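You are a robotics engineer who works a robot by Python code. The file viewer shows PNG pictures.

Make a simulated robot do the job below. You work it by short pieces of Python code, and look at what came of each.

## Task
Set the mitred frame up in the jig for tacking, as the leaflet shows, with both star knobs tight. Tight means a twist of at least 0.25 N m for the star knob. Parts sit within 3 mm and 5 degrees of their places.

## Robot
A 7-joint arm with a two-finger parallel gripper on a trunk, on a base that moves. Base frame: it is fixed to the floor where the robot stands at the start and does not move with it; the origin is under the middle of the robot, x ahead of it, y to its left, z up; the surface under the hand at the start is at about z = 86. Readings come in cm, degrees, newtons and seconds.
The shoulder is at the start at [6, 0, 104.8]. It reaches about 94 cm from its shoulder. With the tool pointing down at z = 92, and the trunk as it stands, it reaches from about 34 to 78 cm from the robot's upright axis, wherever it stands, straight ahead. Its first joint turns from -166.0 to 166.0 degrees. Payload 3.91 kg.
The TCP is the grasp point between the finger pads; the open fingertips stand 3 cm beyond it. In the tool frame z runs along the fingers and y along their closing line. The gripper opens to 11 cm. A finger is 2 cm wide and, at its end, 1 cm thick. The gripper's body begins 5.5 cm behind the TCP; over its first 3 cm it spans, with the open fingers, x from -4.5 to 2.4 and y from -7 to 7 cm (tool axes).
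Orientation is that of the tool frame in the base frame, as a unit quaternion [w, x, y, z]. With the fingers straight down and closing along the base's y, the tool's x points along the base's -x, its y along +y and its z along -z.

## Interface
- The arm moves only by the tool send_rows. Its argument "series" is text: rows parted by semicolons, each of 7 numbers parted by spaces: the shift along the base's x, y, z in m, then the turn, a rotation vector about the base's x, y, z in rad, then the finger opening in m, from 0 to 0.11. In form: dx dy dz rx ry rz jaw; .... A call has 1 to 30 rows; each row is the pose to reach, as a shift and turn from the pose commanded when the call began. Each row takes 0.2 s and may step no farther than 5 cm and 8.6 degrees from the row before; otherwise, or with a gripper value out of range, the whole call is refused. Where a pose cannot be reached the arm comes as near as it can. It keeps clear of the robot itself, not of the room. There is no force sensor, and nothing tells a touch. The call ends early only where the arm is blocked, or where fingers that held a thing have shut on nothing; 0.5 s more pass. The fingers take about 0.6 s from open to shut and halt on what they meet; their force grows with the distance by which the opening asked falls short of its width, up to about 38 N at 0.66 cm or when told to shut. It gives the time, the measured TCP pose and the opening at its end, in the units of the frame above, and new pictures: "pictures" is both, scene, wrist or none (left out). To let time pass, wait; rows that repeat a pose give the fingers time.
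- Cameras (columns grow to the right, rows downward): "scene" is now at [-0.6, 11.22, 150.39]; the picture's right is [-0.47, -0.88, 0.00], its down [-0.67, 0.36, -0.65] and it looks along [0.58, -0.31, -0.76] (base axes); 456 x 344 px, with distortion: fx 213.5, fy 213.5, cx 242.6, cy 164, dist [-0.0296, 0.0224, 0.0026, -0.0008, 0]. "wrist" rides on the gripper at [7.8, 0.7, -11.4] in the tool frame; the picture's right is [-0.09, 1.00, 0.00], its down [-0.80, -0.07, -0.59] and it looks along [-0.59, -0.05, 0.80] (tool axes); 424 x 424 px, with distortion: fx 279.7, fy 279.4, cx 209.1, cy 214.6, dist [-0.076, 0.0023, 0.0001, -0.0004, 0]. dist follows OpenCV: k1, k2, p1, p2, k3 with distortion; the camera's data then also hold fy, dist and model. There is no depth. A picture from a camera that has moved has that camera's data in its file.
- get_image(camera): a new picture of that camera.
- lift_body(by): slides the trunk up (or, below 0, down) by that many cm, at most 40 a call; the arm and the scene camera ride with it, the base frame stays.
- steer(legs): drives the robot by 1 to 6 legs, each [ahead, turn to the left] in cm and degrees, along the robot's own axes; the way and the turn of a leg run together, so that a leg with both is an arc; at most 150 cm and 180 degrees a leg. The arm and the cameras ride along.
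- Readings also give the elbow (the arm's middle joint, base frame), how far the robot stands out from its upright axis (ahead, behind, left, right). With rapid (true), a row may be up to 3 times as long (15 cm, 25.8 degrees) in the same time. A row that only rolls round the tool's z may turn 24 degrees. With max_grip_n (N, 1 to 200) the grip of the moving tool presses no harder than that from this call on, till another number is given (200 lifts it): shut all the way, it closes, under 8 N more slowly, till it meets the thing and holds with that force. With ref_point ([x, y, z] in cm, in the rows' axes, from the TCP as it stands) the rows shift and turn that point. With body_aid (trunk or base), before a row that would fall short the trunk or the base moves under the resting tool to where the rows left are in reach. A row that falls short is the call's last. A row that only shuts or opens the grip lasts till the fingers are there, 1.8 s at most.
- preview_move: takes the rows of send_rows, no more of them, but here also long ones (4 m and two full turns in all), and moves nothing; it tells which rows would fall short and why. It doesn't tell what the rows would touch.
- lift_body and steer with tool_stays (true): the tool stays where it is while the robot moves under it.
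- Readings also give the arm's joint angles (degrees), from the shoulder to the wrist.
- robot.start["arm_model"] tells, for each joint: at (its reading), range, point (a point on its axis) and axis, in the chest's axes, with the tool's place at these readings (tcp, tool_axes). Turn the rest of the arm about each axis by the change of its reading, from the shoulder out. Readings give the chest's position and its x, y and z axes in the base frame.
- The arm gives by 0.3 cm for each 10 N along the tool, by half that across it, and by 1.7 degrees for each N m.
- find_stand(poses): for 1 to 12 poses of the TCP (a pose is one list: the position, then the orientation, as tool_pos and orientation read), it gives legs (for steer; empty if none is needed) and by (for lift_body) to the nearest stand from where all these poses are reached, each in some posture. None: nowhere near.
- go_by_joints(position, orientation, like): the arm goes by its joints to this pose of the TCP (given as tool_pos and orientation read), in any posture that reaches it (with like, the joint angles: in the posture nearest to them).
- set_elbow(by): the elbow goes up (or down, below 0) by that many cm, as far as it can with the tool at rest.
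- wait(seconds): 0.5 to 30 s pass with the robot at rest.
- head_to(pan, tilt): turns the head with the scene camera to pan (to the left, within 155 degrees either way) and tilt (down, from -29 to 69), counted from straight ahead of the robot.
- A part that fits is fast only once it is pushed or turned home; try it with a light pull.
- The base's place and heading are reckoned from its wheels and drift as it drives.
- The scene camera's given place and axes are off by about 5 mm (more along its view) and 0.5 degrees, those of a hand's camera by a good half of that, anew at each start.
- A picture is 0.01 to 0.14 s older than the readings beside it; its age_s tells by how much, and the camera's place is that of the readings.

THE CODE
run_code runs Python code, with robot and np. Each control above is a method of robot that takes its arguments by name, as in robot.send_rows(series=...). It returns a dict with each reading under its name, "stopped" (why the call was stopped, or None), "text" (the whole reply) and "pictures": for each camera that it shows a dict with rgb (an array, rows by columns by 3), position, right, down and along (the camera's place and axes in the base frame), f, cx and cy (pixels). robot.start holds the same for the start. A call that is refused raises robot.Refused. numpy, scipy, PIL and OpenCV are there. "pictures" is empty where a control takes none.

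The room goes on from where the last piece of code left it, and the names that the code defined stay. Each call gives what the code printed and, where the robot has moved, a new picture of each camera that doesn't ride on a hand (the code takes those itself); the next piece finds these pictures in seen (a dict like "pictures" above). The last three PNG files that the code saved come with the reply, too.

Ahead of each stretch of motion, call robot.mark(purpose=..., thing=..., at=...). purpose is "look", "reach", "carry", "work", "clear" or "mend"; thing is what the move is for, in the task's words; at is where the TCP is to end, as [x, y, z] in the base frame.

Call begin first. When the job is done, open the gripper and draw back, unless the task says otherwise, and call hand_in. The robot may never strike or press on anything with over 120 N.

Request:
begin()

```text
The code runs in /workdir/runs/start0.
time: 0.0
tool_pos: [25.99, -23.74, 123.46]
orientation: [0.0, 0.001, 1.0, -0.001]
width: 11.02
joint angles: [1.5, -16.4, -37.0, 106.6, -9.8, 86.7, -36.8]
elbow: [-1.84, -2.13, 142.54]
trunk travel left (down, up): [-49.3, 11.7]
robot x, y, heading: [-0.15, -0.24, 0.2]
stands out: [31.3, 25.0, 25.8, 30.6]
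chest position: [-0.05, -0.02, 104.8]
chest axes: [[1.0, 0.0, 0.0], [0.0, 1.0, 0.0], [0.0, 0.0, 1.0]]
head pan, tilt: [-28.2, 49.3]
at 0 s; pictures: scene
```

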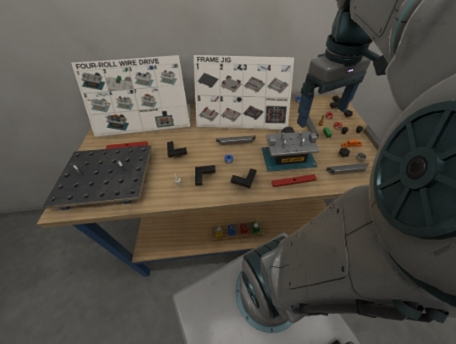

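```python
import cv2, json
from PIL import Image
print(robot.start.keys())
print(robot.start['text'])
print(robot.start['arm_model'])
s=robot.get_image(camera='scene'); w=robot.get_image(camera='wrist')
print(s['text'])
ps=s['pictures']['scene']; pw=w['pictures']['wrist']
print({k:v for k,v in ps.items() if k!='rgb'})
print({k:v for k,v in pw.items() if k!='rgb'})
def save(p,name,scale=3,box=None):
    im=p['rgb'] if isinstance(p,dict) else p
    im=np.asarray(im).astype(np.uint8)
    if box is not None: im=im[box[1]:box[3],box[0]:box[2]]
    im=cv2.resize(im,None,fx=scale,fy=scale,interpolation=cv2.INTER_CUBIC)
    Image.fromarray(im).save(name)
save(ps,'s.png',3); save(pw,'w.png',2); save(ps,'l.png',9,(185,50,305,135))
```

```text
dict_keys(['stopped', 'text', 'time', 'tool_pos', 'orientation', 'width', 'joint angles', 'elbow', 'trunk travel left (down, up)', 'robot x, y, heading', 'stands out', 'chest position', 'chest axes', 'head pan, tilt', 'pictures', 'arm_model'])
time: 0.0
tool_pos: [25.99, -23.74, 123.46]
orientation: [0.0, 0.001, 1.0, -0.001]
width: 11.02
joint angles: [1.5, -16.4, -37.0, 106.6, -9.8, 86.7, -36.8]
elbow: [-1.84, -2.13, 142.54]
trunk travel left (down, up): [-49.3, 11.7]
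robot x, y, heading: [-0.15, -0.24, 0.2]
stands out: [31.3, 25.0, 25.8, 30.6]
chest position: [-0.05, -0.02, 104.8]
chest axes: [[1.0, 0.0, 0.0], [0.0, 1.0, 0.0], [0.0, 0.0, 1.0]]
head pan, tilt: [-28.2, 49.3]
{'at': [1.46, -16.42, -37.02, 106.56, -9.82, 86.71, -36.78], 'range': [[-164.0, 164.0], [-84.0, 118.0], [-147.0, 147.0], [2.0, 147.0], [-164.0, 164.0], [-115.0, 115.0], [-172.0, 172.0]], 'point': [[6.0, 0.0, -15.99], [6.0, 0.0, 0.01], [2.78, 0.08, 10.94], [-1.9, -2.08, 37.31], [6.84, -9.42, 40.39], [25.88, -23.64, 39.03], [25.88, -23.64, 32.03]], 'axis': [[0.0, 0.0, -1.0], [0.0254, 0.9997, 0.0], [-0.2825, 0.0072, 0.9592], [0.5977, 0.7835, 0.1702], [0.7997, -0.5977, -0.0572], [0.5986, 0.801, -0.0001], [0.0001, -0.0001, -1.0]], 'slides': [False, False, False, False, False, False, False], 'tcp': [25.88, -23.64, 18.53], 'tool_axes': [[-1.0, 0.0, -0.0001], [0.0, 1.0, -0.0001], [0.0001, -0.0001, -1.0]]}
taken
{'position': array([ -0.6 ,  11.22, 150.39]), 'right': array([-0.4721, -0.8815,  0.    ]), 'down': array([-0.668 ,  0.3577, -0.6526]), 'along': array([ 0.5753, -0.3081, -0.7577]), 'f': 213.5, 'cx': 242.6, 'cy': 164.0, 'fy': 213.5, 'dist': array([-0.0296,  0.0224,  0.0026, -0.0008,  0.    ]), 'model': 'radial', 'age_s': 0.029}
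{'position': array([ 18.18, -22.92, 134.69]), 'right': array([8.820e-02, 9.961e-01, 2.000e-04]), 'down': array([ 0.8012, -0.0711,  0.5942]), 'along': array([ 0.5919, -0.0522, -0.8043]), 'f': 279.7, 'cx': 209.1, 'cy': 214.6, 'fy': 279.4, 'dist': array([-0.076 ,  0.0023,  0.0001, -0.0004,  0.    ]), 'model': 'radial', 'age_s': 0.031}
at 0 s; pictures: s.png, w.png, l.png
```

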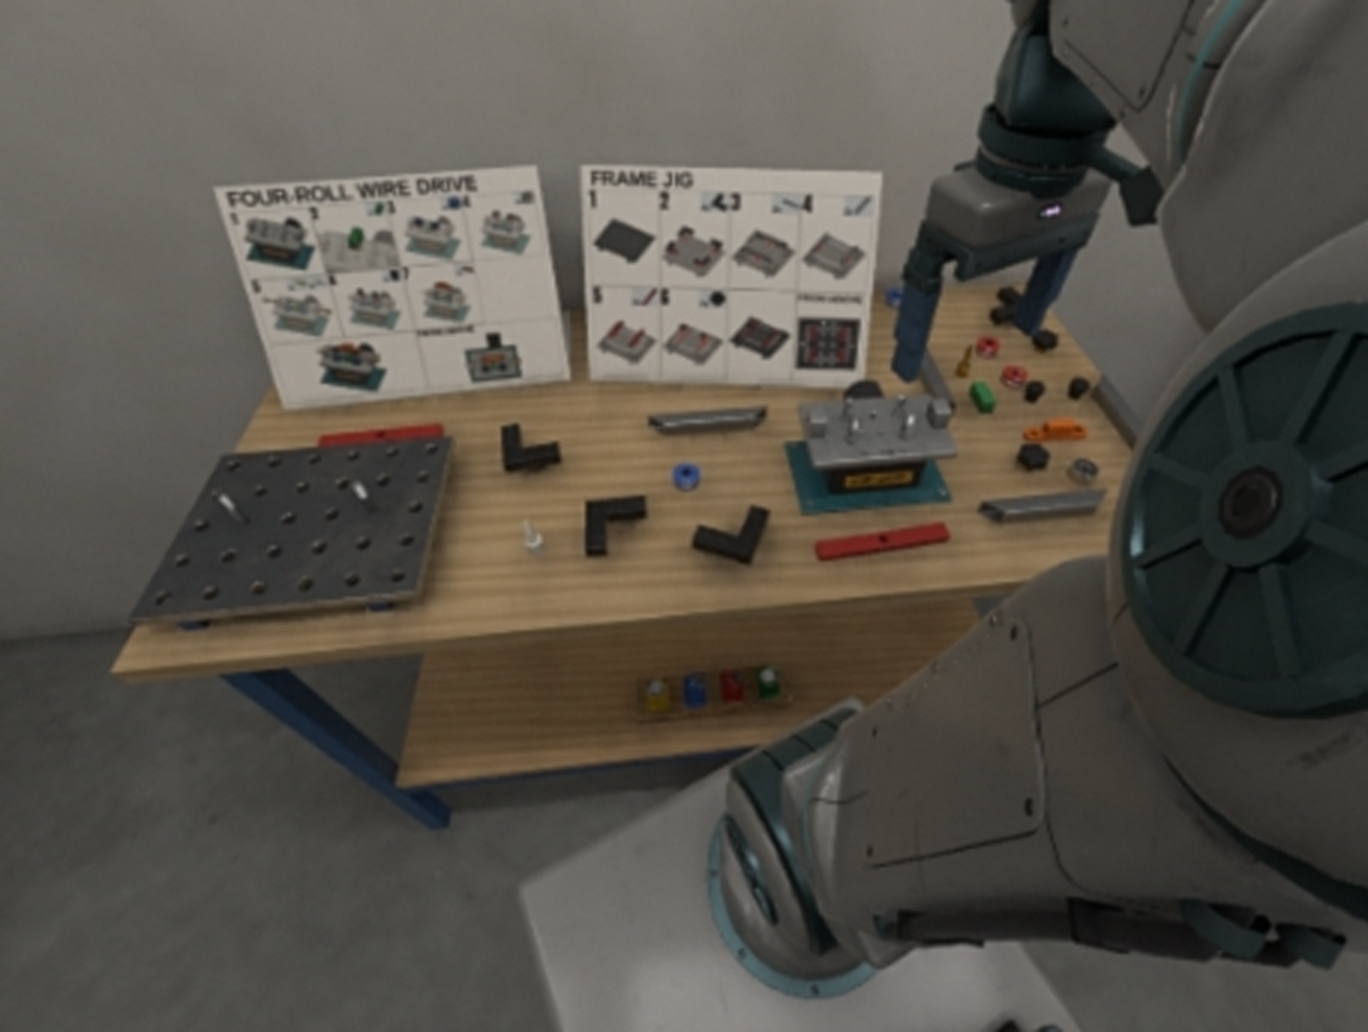

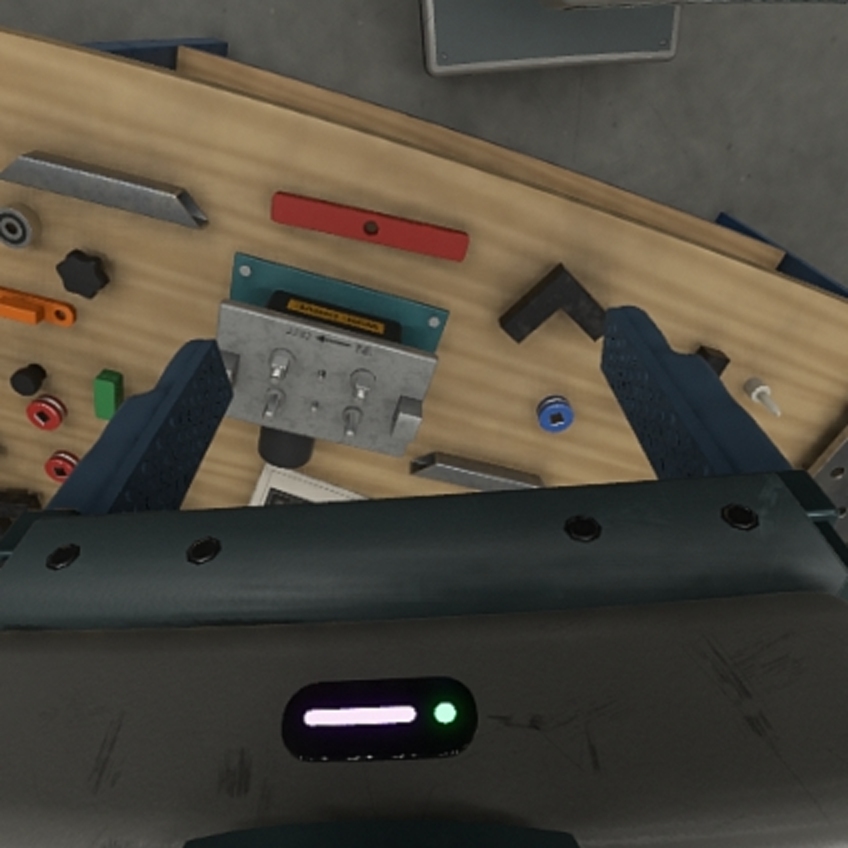

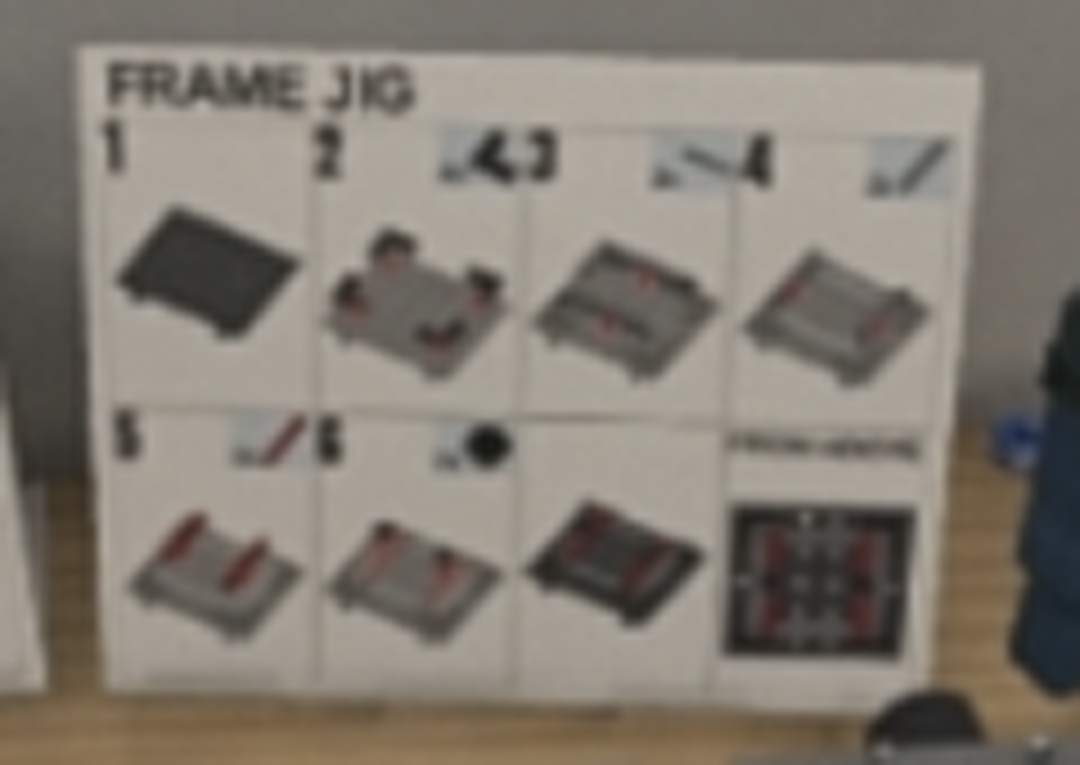

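```python
from scipy.spatial.transform import Rotation as Rot, Slerp
def Kmat(p): return np.array([[p['f'],0,p['cx']],[0,p['fy'],p['cy']],[0,0,1.]])
def Rc(p): return np.array([p['right'],p['down'],p['along']],float)
def proj(p,P):
    P=np.asarray(P,float); sh=P.shape[:-1]
    X=(P.reshape(-1,3)-p['position'])@Rc(p).T
    x=X[:,0]/X[:,2]; y=X[:,1]/X[:,2]; k1,k2,p1,p2,k3=p['dist']
    r2=x*x+y*y; d=1+k1*r2+k2*r2*r2+k3*r2**3
    xd=x*d+2*p1*x*y+p2*(r2+2*x*x); yd=y*d+p1*(r2+2*y*y)+2*p2*x*y
    uv=np.stack([p['f']*xd+p['cx'],p['fy']*yd+p['cy']],-1)
    uv[(X[:,2]<=0)|(r2>3.5)]=-1e4
    return uv.reshape(sh+(2,))
def ray(p,uv):
    uv=np.asarray(uv,float).reshape(-1,1,2)
    n=cv2.undistortPointsIter(uv,Kmat(p),np.array(p['dist'],float),None,None,(3,50,1e-9)).reshape(-1,2)
    d=np.c_[n,np.ones(len(n))]@Rc(p)
    return d/np.linalg.norm(d,axis=1,keepdims=True)
def onz(p,uv,z):
    d=ray(p,uv); t=(z-p['position'][2])/d[:,2]
    return p['position']+d*t[:,None]
def ortho(p,z,c,size,res=0.1,ang=0,grid=5,name=None):
    # image up = direction ang (deg) from +x ; image right = -y rotated
    a=np.radians(ang); up=np.array([np.cos(a),np.sin(a)]); rt=np.array([np.sin(a),-np.cos(a)])
    W=int(size[0]/res);H=int(size[1]/res)
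    U,V=np.meshgrid((np.arange(W)-W/2)*res,(H/2-np.arange(H))*res)
    XY=np.array(c[:2])+U[...,None]*rt+V[...,None]*up
    uv=proj(p,np.dstack([XY,np.full((H,W),z)])).astype(np.float32)
    im=cv2.remap(np.asarray(p['rgb']).astype(np.uint8),uv[...,0],uv[...,1],cv2.INTER_CUBIC)
    def topix(q):
        q=np.asarray(q)[...,:2]-np.array(c[:2]); return np.stack([q@rt/res+W/2,H/2-q@up/res],-1)
    if grid:
        R=max(size)
        for x in np.arange(np.floor((c[0]-R)/grid)*grid,c[0]+R,grid):
            for y in np.arange(np.floor((c[1]-R)/grid)*grid,c[1]+R,grid):
                u,v=topix([x,y])
                if 0<=u<W and 0<=v<H:
                    cv2.drawMarker(im,(int(round(u)),int(round(v))),(0,255,255),cv2.MARKER_CROSS,5,1)
                    if round(x/grid)%2==0 and round(y/grid)%2==0: cv2.putText(im,f"{x:g},{y:g}",(int(u)+3,int(v)-3),0,0.35,(0,255,255),1)
    if name: Image.fromarray(im).save(name)
    return im
def avgpic(cam,n=8):
    ps=[robot.get_image(camera=cam)['pictures'][cam] for i in range(n)]
    p=dict(ps[-1]); p['rgbf']=np.mean([q['rgb'].astype(float) for q in ps],0); p['rgb']=np.clip(p['rgbf']+.5,0,255).astype(np.uint8)
    p['noise']=np.std([q['rgb'].astype(float) for q in ps],0).mean()
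    return p
S0=avgpic('scene'); W0=avgpic('wrist'); print(S0['noise'],W0['noise'])
ortho(S0,86,(40,-5),(150,100),0.12,0,5,'o.png')
ortho(W0,86,(30,-20),(80,50),0.08,0,5,'ow.png')
save(S0,'l.png',9,(280,80,400,195))
```

```text
0.7063917875534622 2.802749542821462
at 0 s; pictures: o.png, ow.png, l.png
```

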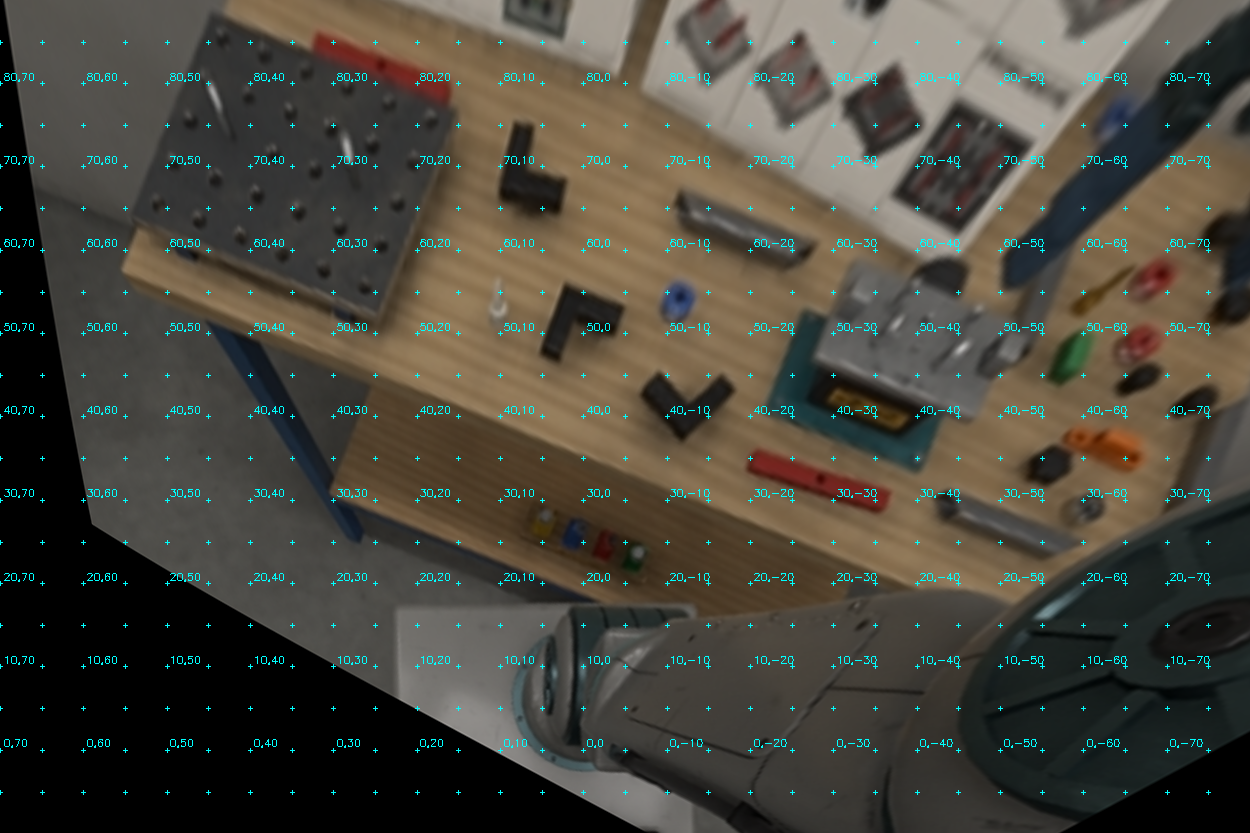

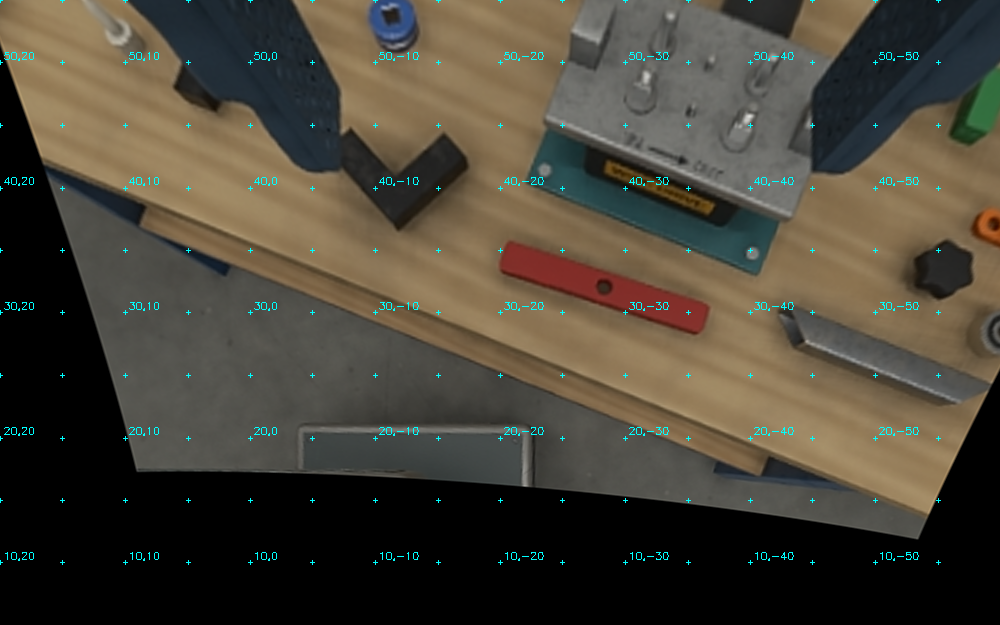

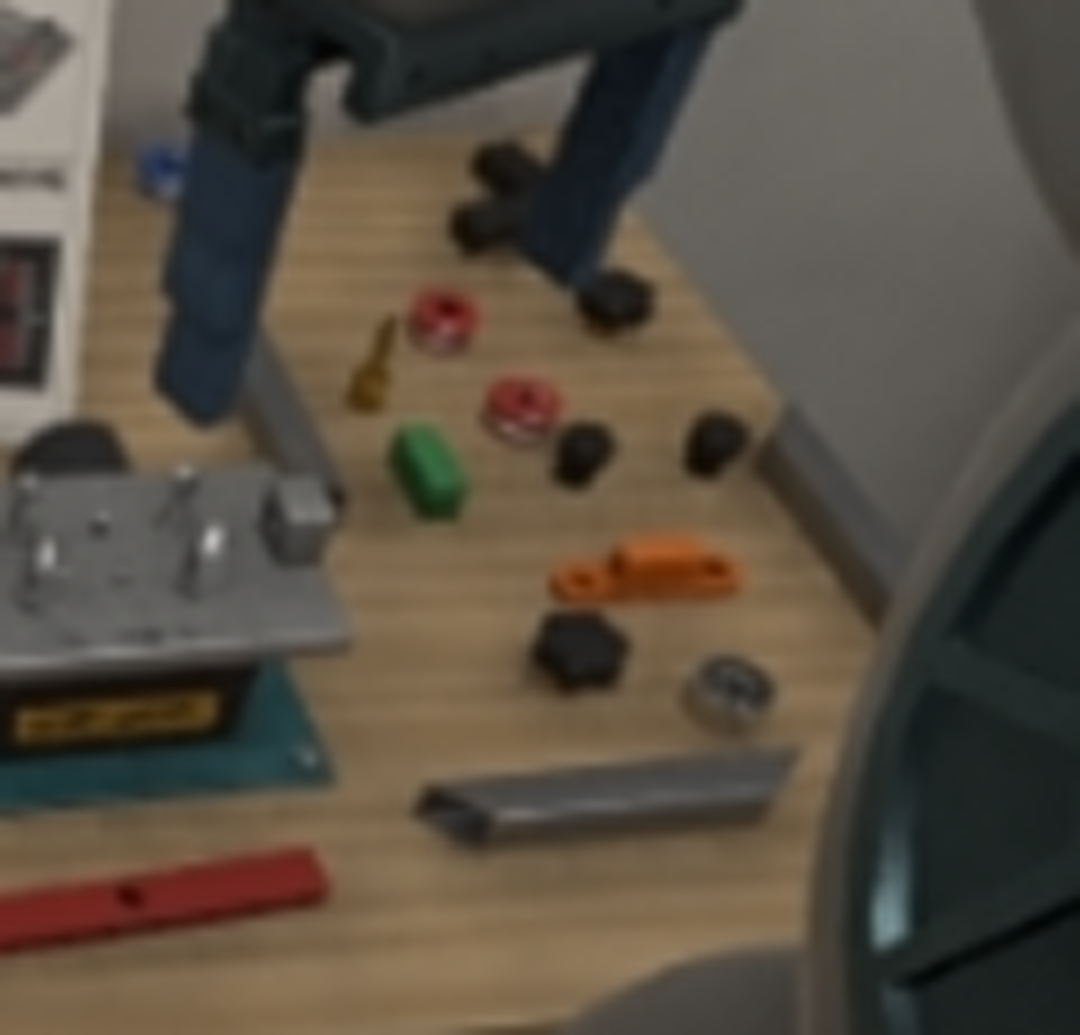

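```python
np.set_printoptions(precision=2,suppress=True,linewidth=160)
def px(a,s,off=(0,0)): return (np.array(a,float)+0.5)/s-0.5+np.array(off)
e1=onz(S0,px([[113,670],[600,617],[1030,578]],3),86); e2=onz(W0,px([[0,29],[400,138],[847,297]],2),86)
print(e1,e2)
E=np.r_[e1,e2][:,:2]; c=E.mean(0); d=np.linalg.svd(E-c)[2][0]; d*=np.sign(d[1]); print(d,np.degrees(np.arctan2(d[1],d[0])))
Uh=d; Vh=np.array([d[1],-d[0]])
def uv(P): P=np.asarray(P); return np.stack([P[...,:2]@Uh,P[...,:2]@Vh],-1)
print('edge',uv(E))
print('leg foot',uv(onz(S0,px([[437,829],[450,823]],3),0)))
print('right wall',uv(onz(S0,px([[1097,400],[1130,445]],3),0)))
print('back wall',uv(onz(S0,px([[0,640],[120,630]],3),0)))
print('bench right edge',uv(onz(S0,px([[1050,305],[1130,448]],3),86)))
for z in (15,20,25,30,35,40):
    print(z,'shelf',uv(onz(S0,px([[400,785],[720,755]],3),z)).ravel(),uv(onz(W0,px([[180,46],[783,250]],2),z)).ravel(),'base',onz(W0,px([[428,76],[678,58]],2),z).ravel())
print('leg feet wrist',uv(onz(W0,px([[227,40],[720,212]],2),0)))
# leaflet pose
from scipy.optimize import least_squares
cor=px([[78,46],[982,66],[925,705],[107,690]],9,(185,50))
def lf(x):
    o=np.array([x[0],x[1],86.2]); a=x[2]; r=np.array([np.sin(a),-np.cos(a),0]); b=np.array([np.cos(a),np.sin(a),0]); up=b*np.sin(x[3])+np.array([0,0,np.cos(x[3])])
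    return np.array([o+up*x[5],o+up*x[5]+r*x[4],o+r*x[4],o])
r=least_squares(lambda x:(proj(S0,lf(x))-cor).ravel(),[79,-5,-0.5,0.3,42,30]); print(r.x,np.degrees(r.x[2:4]),r.fun); LF=lf(r.x); print(LF,uv(LF))
```

```text
[[ 57.61  55.23  86.  ]
 [ 38.8    6.74  86.  ]
 [ 19.46 -40.46  86.  ]] [[ 13.75 -54.2   86.  ]
 [ 25.19 -25.01  86.  ]
 [ 41.78  16.52  86.  ]]
[0.37 0.93] 68.16448540748344
edge [[ 72.7   32.93]
 [ 20.69  33.51]
 [-30.32  33.12]
 [-45.19  32.92]
 [-13.85  32.68]
 [ 30.88  32.64]]
leg foot [[68.5  36.62]
 [65.93 37.52]]
right wall [[-140.19  153.44]
 [-140.16  130.56]]
back wall [[188.53  95.67]
 [160.28  94.92]]
bench right edge [[-58.41  88.56]
 [-53.86  52.62]]
15 shelf [71.6  41.57  6.99 40.41] [-56.    38.95  74.41  38.89] base [ 25.14 -21.76  15.    25.13  24.75  15.  ]
20 shelf [69.33 39.86  7.11 38.74] [-54.27  38.38  70.69  38.33] base [ 24.85 -21.81  20.    24.84  22.76  20.  ]
25 shelf [67.06 38.15  7.23 37.07] [-52.53  37.81  66.98  37.77] base [ 24.56 -21.85  25.    24.55  20.77  25.  ]
30 shelf [64.79 36.44  7.34 35.41] [-50.8   37.25  63.26  37.2 ] base [ 24.27 -21.9   30.    24.26  18.77  30.  ]
35 shelf [62.53 34.73  7.46 33.74] [-49.07  36.68  59.55  36.64] base [ 23.98 -21.95  35.    23.97  16.78  35.  ]
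40 shelf [60.26 33.02  7.58 32.07] [-47.33  36.12  55.83  36.08] base [ 23.69 -22.    40.    23.68  14.79  40.  ]
leg feet wrist [[-51.82  37.09]
 [ 64.56  37.8 ]]
[79.23 -6.97 -0.53  0.52 42.59 30.34] [-30.41  29.96] [-0.1   0.24 -0.13 -0.25  0.14  0.32  0.11 -0.32]
[[ 92.3  -14.64 112.49]
 [ 70.75 -51.37 112.49]
 [ 57.68 -43.7   86.2 ]
 [ 79.23  -6.97  86.2 ]] [[ 20.74  91.12]
 [-21.37  84.78]
 [-19.11  69.79]
 [ 23.    76.14]]
at 0 s; pictures: none, as the robot has not moved
```

```python
def gam(im,g=0.6): return (255*(np.clip(im,0,255)/255.)**g).astype(np.uint8)
save(gam(S0['rgbf']),'a.png',10,(150,85,260,195))
save(gam(S0['rgbf']),'b.png',9,(35,120,165,225))
save(gam(W0['rgbf']),'c.png',5,(0,60,240,280))
```

```text
at 0 s; pictures: a.png, b.png, c.png
```

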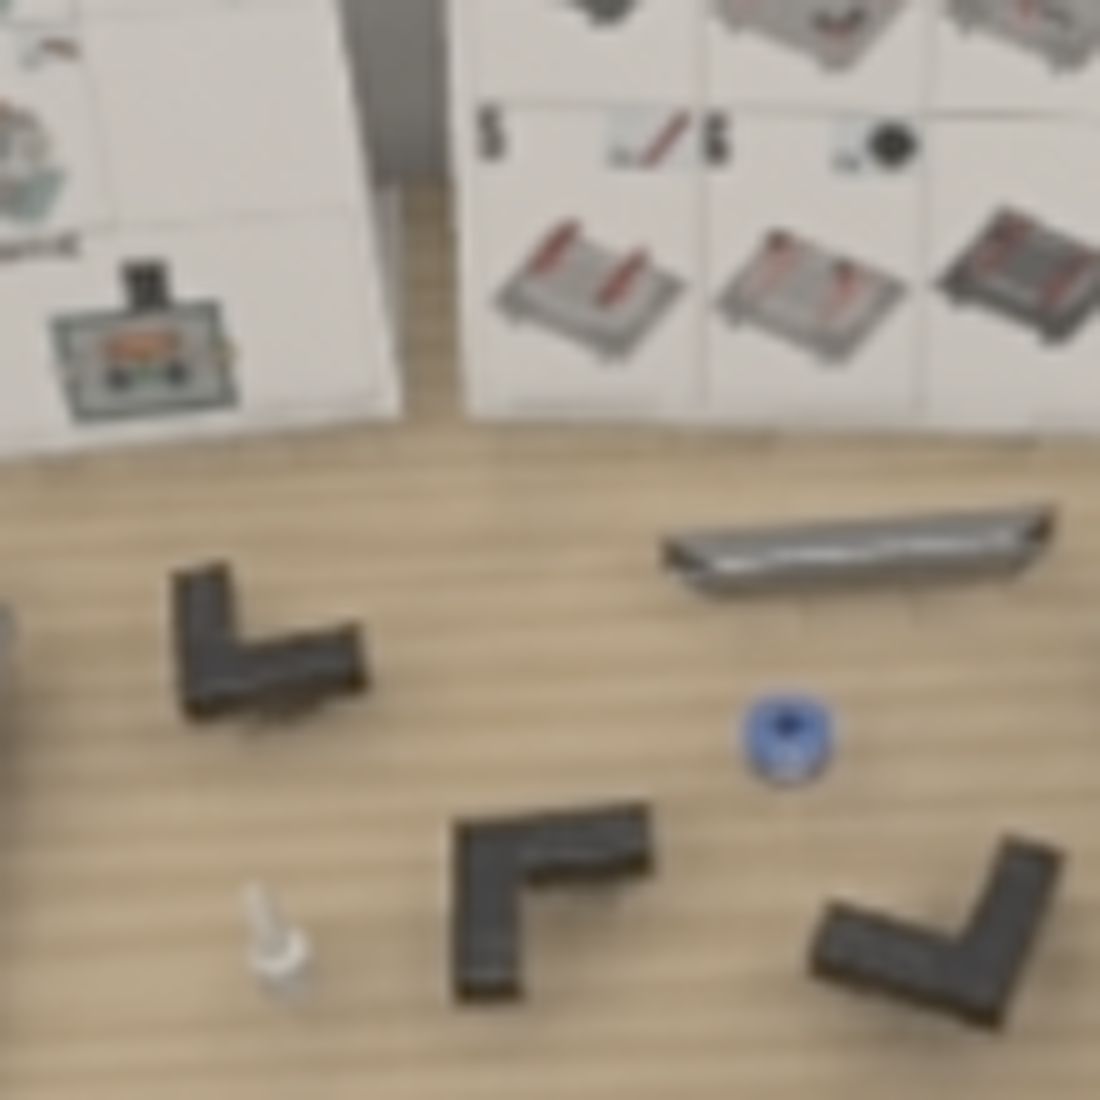

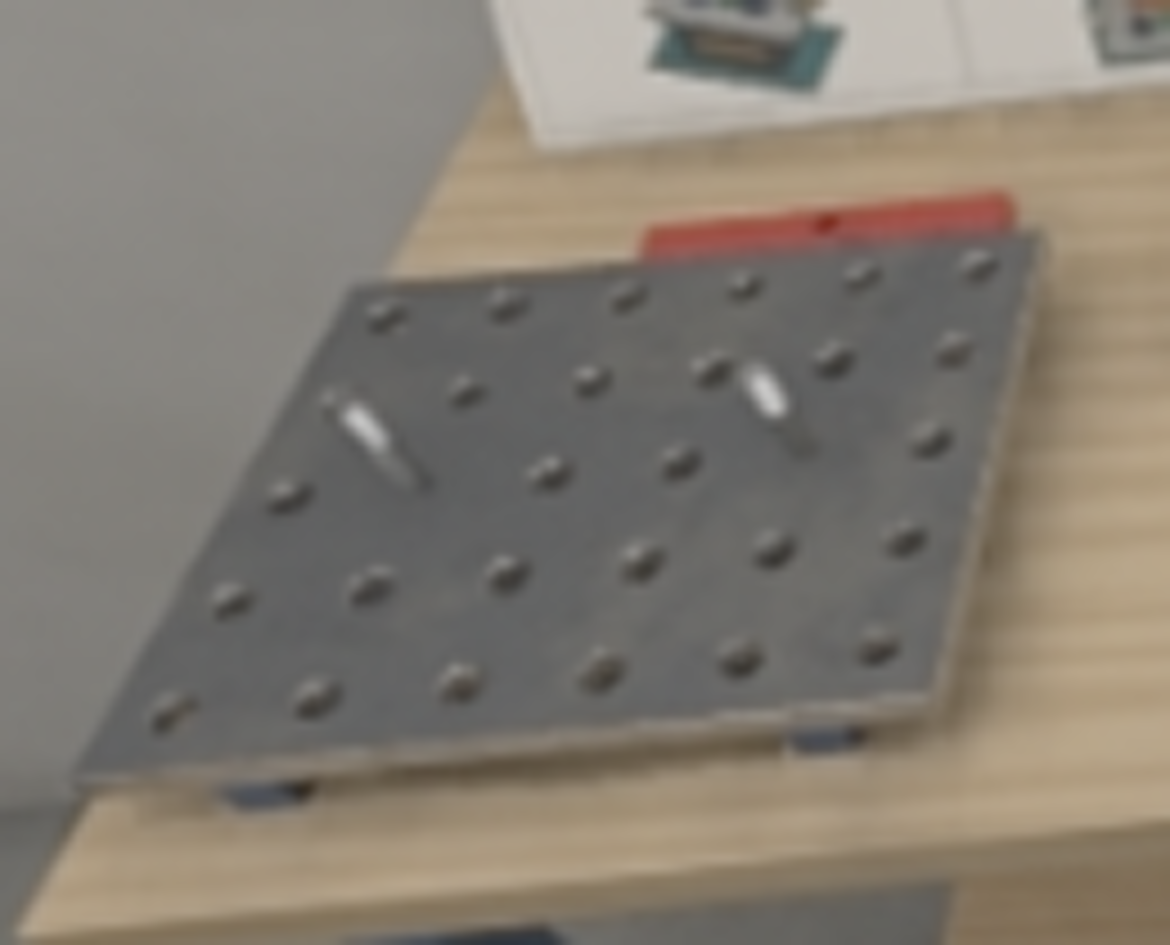

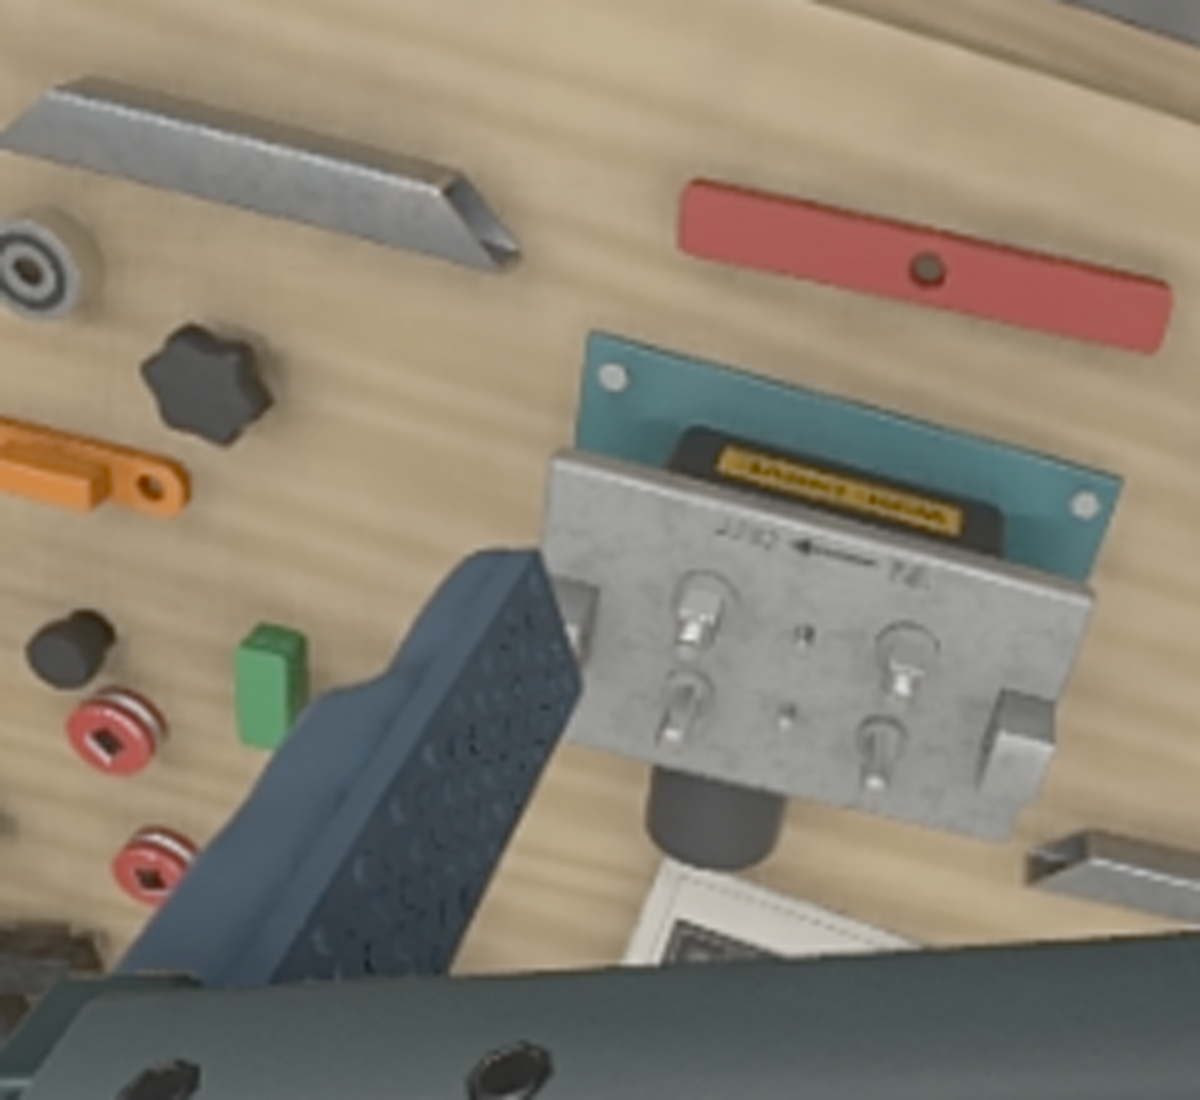

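```python
R0=Rot.from_matrix(np.diag([-1.,1,-1]))
def ori(psi,tilt=0): return Rot.from_euler('z',psi,degrees=True)*Rot.from_euler('y',-tilt,degrees=True)*R0
def q2r(q): return Rot.from_quat([q[1],q[2],q[3],q[0]])
def r2q(r): q=r.as_quat(); return [q[3],q[0],q[1],q[2]]
def yaw(r): m=r.as_matrix(); return np.degrees(np.arctan2(-m[0,1],m[1,1]))
def B(u,v,z): return np.r_[u*Uh+v*Vh,z]
class St: pass
st=St(); st.p=np.array([25.95,-23.65,123.33]); st.r=ori(0); st.j=11.0; st.last=robot.start
def plan(wps,v=3.6,w=7.5,rnd=4.0,nmin=2,ease=True):
    # wps: list of (pos, rot, jaw); corner-rounded path, eased timing
    P=[st.p]+[np.array(a[0],float) for a in wps]; Rs=[st.r]; J=[st.j]
    for a in wps:
        Rs.append(a[1] if len(a)>1 and a[1] is not None else Rs[-1]); J.append(a[2] if len(a)>2 and a[2] is not None else J[-1])
    T=[0]
    for i in range(1,len(P)):
        T.append(T[-1]+max(np.linalg.norm(P[i]-P[i-1])/v,np.degrees((Rs[i]*Rs[i-1].inv()).magnitude())/w,1e-3))
    T=np.array(T); P=np.array(P); sl=Slerp(T,Rot.concatenate(Rs))
    def pos(t):
        p=np.array([np.interp(t,T,P[:,k]) for k in range(3)])
        for i in range(1,len(P)-1):
            va=(P[i]-P[i-1])/(T[i]-T[i-1]); vb=(P[i+1]-P[i])/(T[i+1]-T[i])
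            h=min(rnd/v,(T[i]-T[i-1])*0.45,(T[i+1]-T[i])*0.45)
            if h>0 and abs(t-T[i])<h: p=p+(vb-va)*(h-abs(t-T[i]))**2/(4*h)
        return p
    acc=2.0 if ease else 0.0
    n=max(int(np.ceil(T[-1]+acc)),nmin); a=min(acc,n/2)
    def s(k):
        if a==0: return T[-1]*k/n
        vm=T[-1]/(n-a)
        if k<a: return vm*k*k/(2*a)
        if k>n-a: return T[-1]-vm*(n-k)**2/(2*a)
        return vm*(k-a/2)
    return [(pos(s(k)),sl(min(s(k),T[-1])),float(np.interp(s(k),T,J))) for k in range(1,n+1)]
def rowtxt(seq,p0,r0):
    return '; '.join(' '.join(f'{x:.5f}' for x in np.r_[(p-p0)/100,(r*r0.inv()).as_rotvec(),min(max(j,0),11)/100]) for p,r,j in seq)
def brief(o):
    r=q2r(o['orientation']); e=(r*st.r.inv()).as_rotvec(degrees=True)
    print('t',o['time'],'stop',o['stopped'],'pos',np.array(o['tool_pos']),'err',np.array(o['tool_pos'])-st.p,'rerr',e,'w',o['width'],'\n   J',o['joint angles'],'chest',o['chest position'],'elbow',o['elbow'])
def run(seq,**kw):
    i=0
    while i<len(seq):
        n=min(30,len(seq)-i)
        while n>1 and max((s[1]*st.r.inv()).magnitude() for s in seq[i:i+n])>3.1: n-=1
        ch=seq[i:i+n]; i+=n
        o=robot.send_rows(series=rowtxt(ch,st.p,st.r),**kw); st.last=o
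        st.p,st.r,st.j=np.array(ch[-1][0]),ch[-1][1],ch[-1][2]
        if o['stopped']:
            brief(o); print(o['text']); return o
    brief(o); return o
def prev(seq):
    k=max(1,int(np.ceil(len(seq)/30))); ch=seq[::-1][::k][::-1]
    print(robot.preview_move(series=rowtxt(ch,st.p,st.r))['text'])
CAMT=np.array([7.8,0.7,-11.4])
lr=(LF[2]-LF[3]); lr/=np.linalg.norm(lr); lu=LF[0]-LF[3]; lu/=np.linalg.norm(lu); ln=np.cross(lr,lu)
cam=LF[3]+lr*22.5+lu*12.5+ln*28.5
Rl=ori(-30.4+3,39.5); Pl=cam-Rl.apply(CAMT); print(ln,cam,Pl)
Pm=st.p+(Pl-st.p)*0.45+np.array([0,0,2]); Rm=ori(-33,27)
prev(plan([(Pm,Rm),(Pl,Rl)]))
robot.mark(purpose='look',thing='frame jig leaflet',at=[float(x) for x in Pl])
run(plan([(Pm,Rm)])); W1=avgpic('wrist'); S1=avgpic('scene')
run(plan([(Pl,Rl)])); W2=avgpic('wrist',16)
def rot180(p): return np.ascontiguousarray(p['rgb'][::-1,::-1])
save(rot180(W1),'a.png',2.5); save(rot180(W2),'b.png',3); save(S1,'c.png',3)
print(W1['position']-Rm.apply(CAMT)-Pm, W2['position']-Rl.apply(CAMT)-Pl)
```

```text
[-0.75  0.44  0.5 ] [ 51.93 -17.04 111.26] [ 63.39 -23.76 107.43]
every row is in reach
t 2.0 stop None pos [ 42.8  -23.66 118.12] err [ 0.    0.04 -0.05] rerr [-0.06 -0.01 -0.12] w 11.02 
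   J [3.3, -6.7, -26.6, 112.9, -5.9, 46.2, 5.7] chest [-0.05, 0.0, 104.8] elbow [4.79, -1.63, 143.09]
t 4.3 stop None pos [ 63.38 -23.79 107.53] err [-0.01 -0.03  0.1 ] rerr [0.15 0.13 0.03] w 11.02 
   J [6.1, 22.6, -19.3, 100.6, 11.1, 18.9, -3.3] chest [-0.04, -0.01, 104.8] elbow [23.53, -3.2, 138.5]
[0.06 0.19 0.05] [ 0.01 -0.03 -0.  ]
at 4 s; pictures: scene, a.png, b.png, c.png
```

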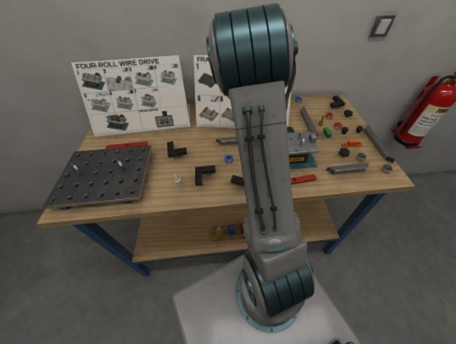

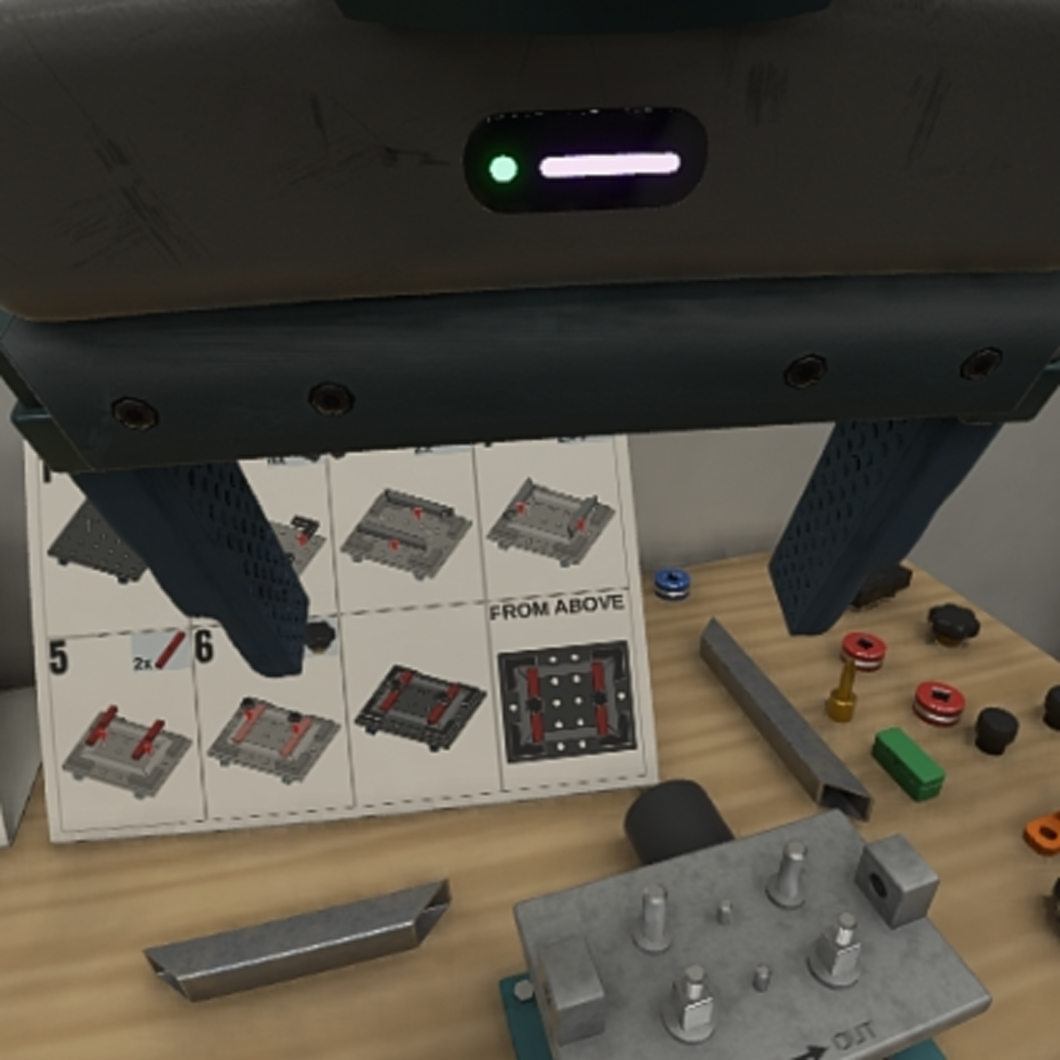

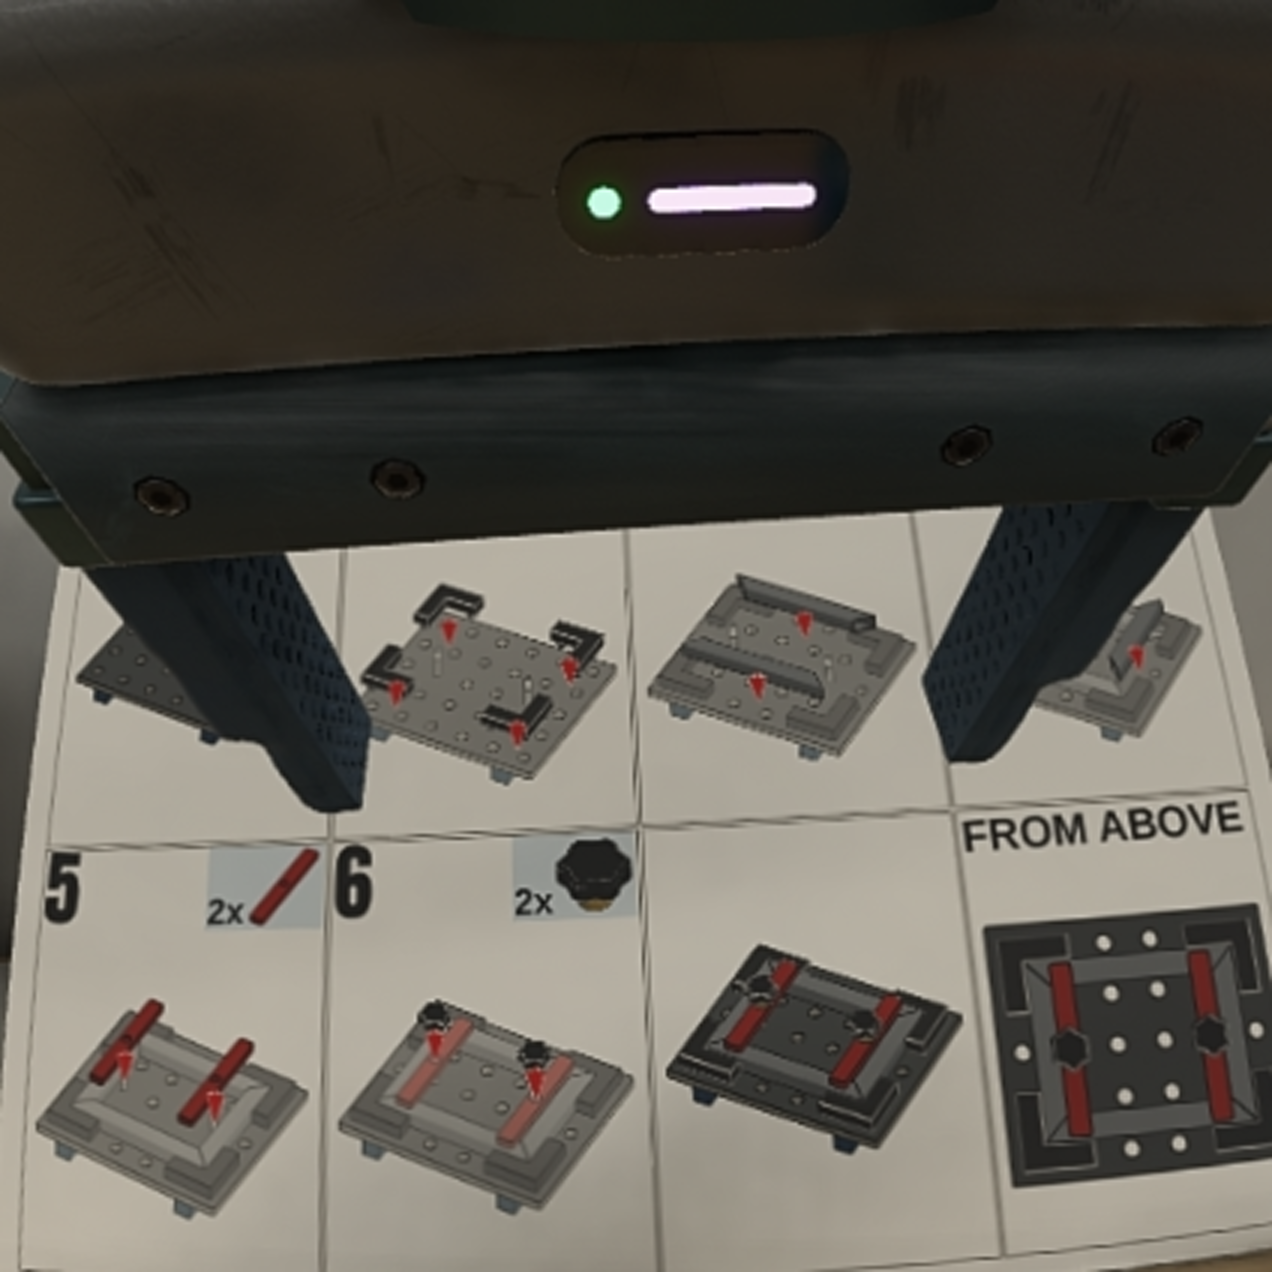

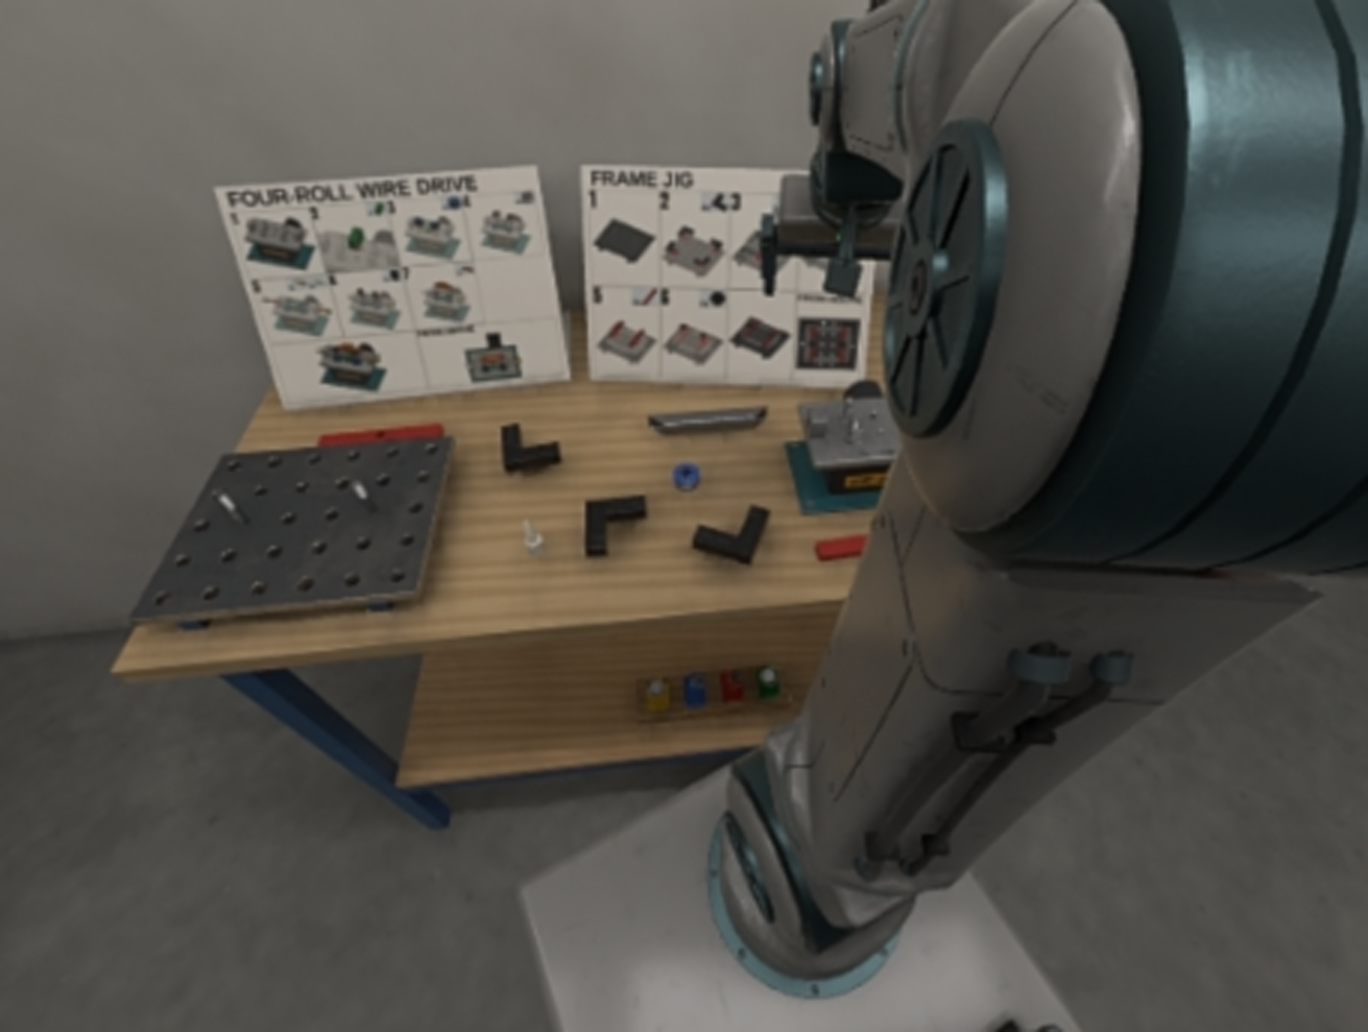

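```python
S2=avgpic('scene')
def undist_px(p,uv): 
    d=ray(p,uv)@Rc(p).T; return d[:,:2]/d[:,2:]
# top view of the leaflet through its holes
hp=px([[1103.5,942.5],[1149,938.5],[1111,993],[1157.5,988.5],[1118,1044],[1165,1039.5],[1125,1096],[1172,1091.5],[1131.5,1148],[1179,1143],[1022.5,1052.5],[1256,1029.5]],3)
hp=423-hp
hq=np.array([[-2.5,-10],[2.5,-10],[-2.5,-5],[2.5,-5],[-2.5,0],[2.5,0],[-2.5,5],[2.5,5],[-2.5,10],[2.5,10],[-12.5,0],[12.5,0]])
H,_=cv2.findHomography(hq,undist_px(W2,hp))
X,Y=np.meshgrid((np.arange(1080)-540)/30,(np.arange(900)-450)/30)
n=np.dstack([X,Y,np.ones_like(X)])@H.T; n/=n[...,2:]
m=proj(W2,W2['position']+n@Rc(W2)).astype(np.float32)
im=cv2.remap(gam(W2['rgbf']),m[...,0],m[...,1],cv2.INTER_CUBIC)
for x in np.arange(-15,15.1,2.5):
    for y in np.arange(-12.5,12.6,2.5): cv2.drawMarker(im,(int(540+30*x),int(450+30*y)),(0,255,255),0,5,1)
Image.fromarray(im).save('a.png')
save(gam(S2['rgbf']),'b.png',8,(280,80,425,205))
save(gam(W2['rgbf'][::-1,::-1]),'c.png',6,(110,180,320,280))
print(uv(onz(S2,[[413,186],[360,93],[380,190],[390,155],[455,150]],86)), uv(onz(S2,[[395,160],[455,158]],0)))
```

```text
[[-57.4   32.95]
 [-68.04  96.05]
 [-44.22  32.6 ]
 [-57.75  48.67]
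 [-87.02  48.54]] [[-149.62  113.29]
 [-208.6   109.69]]
at 4 s; pictures: a.png, b.png, c.png
```

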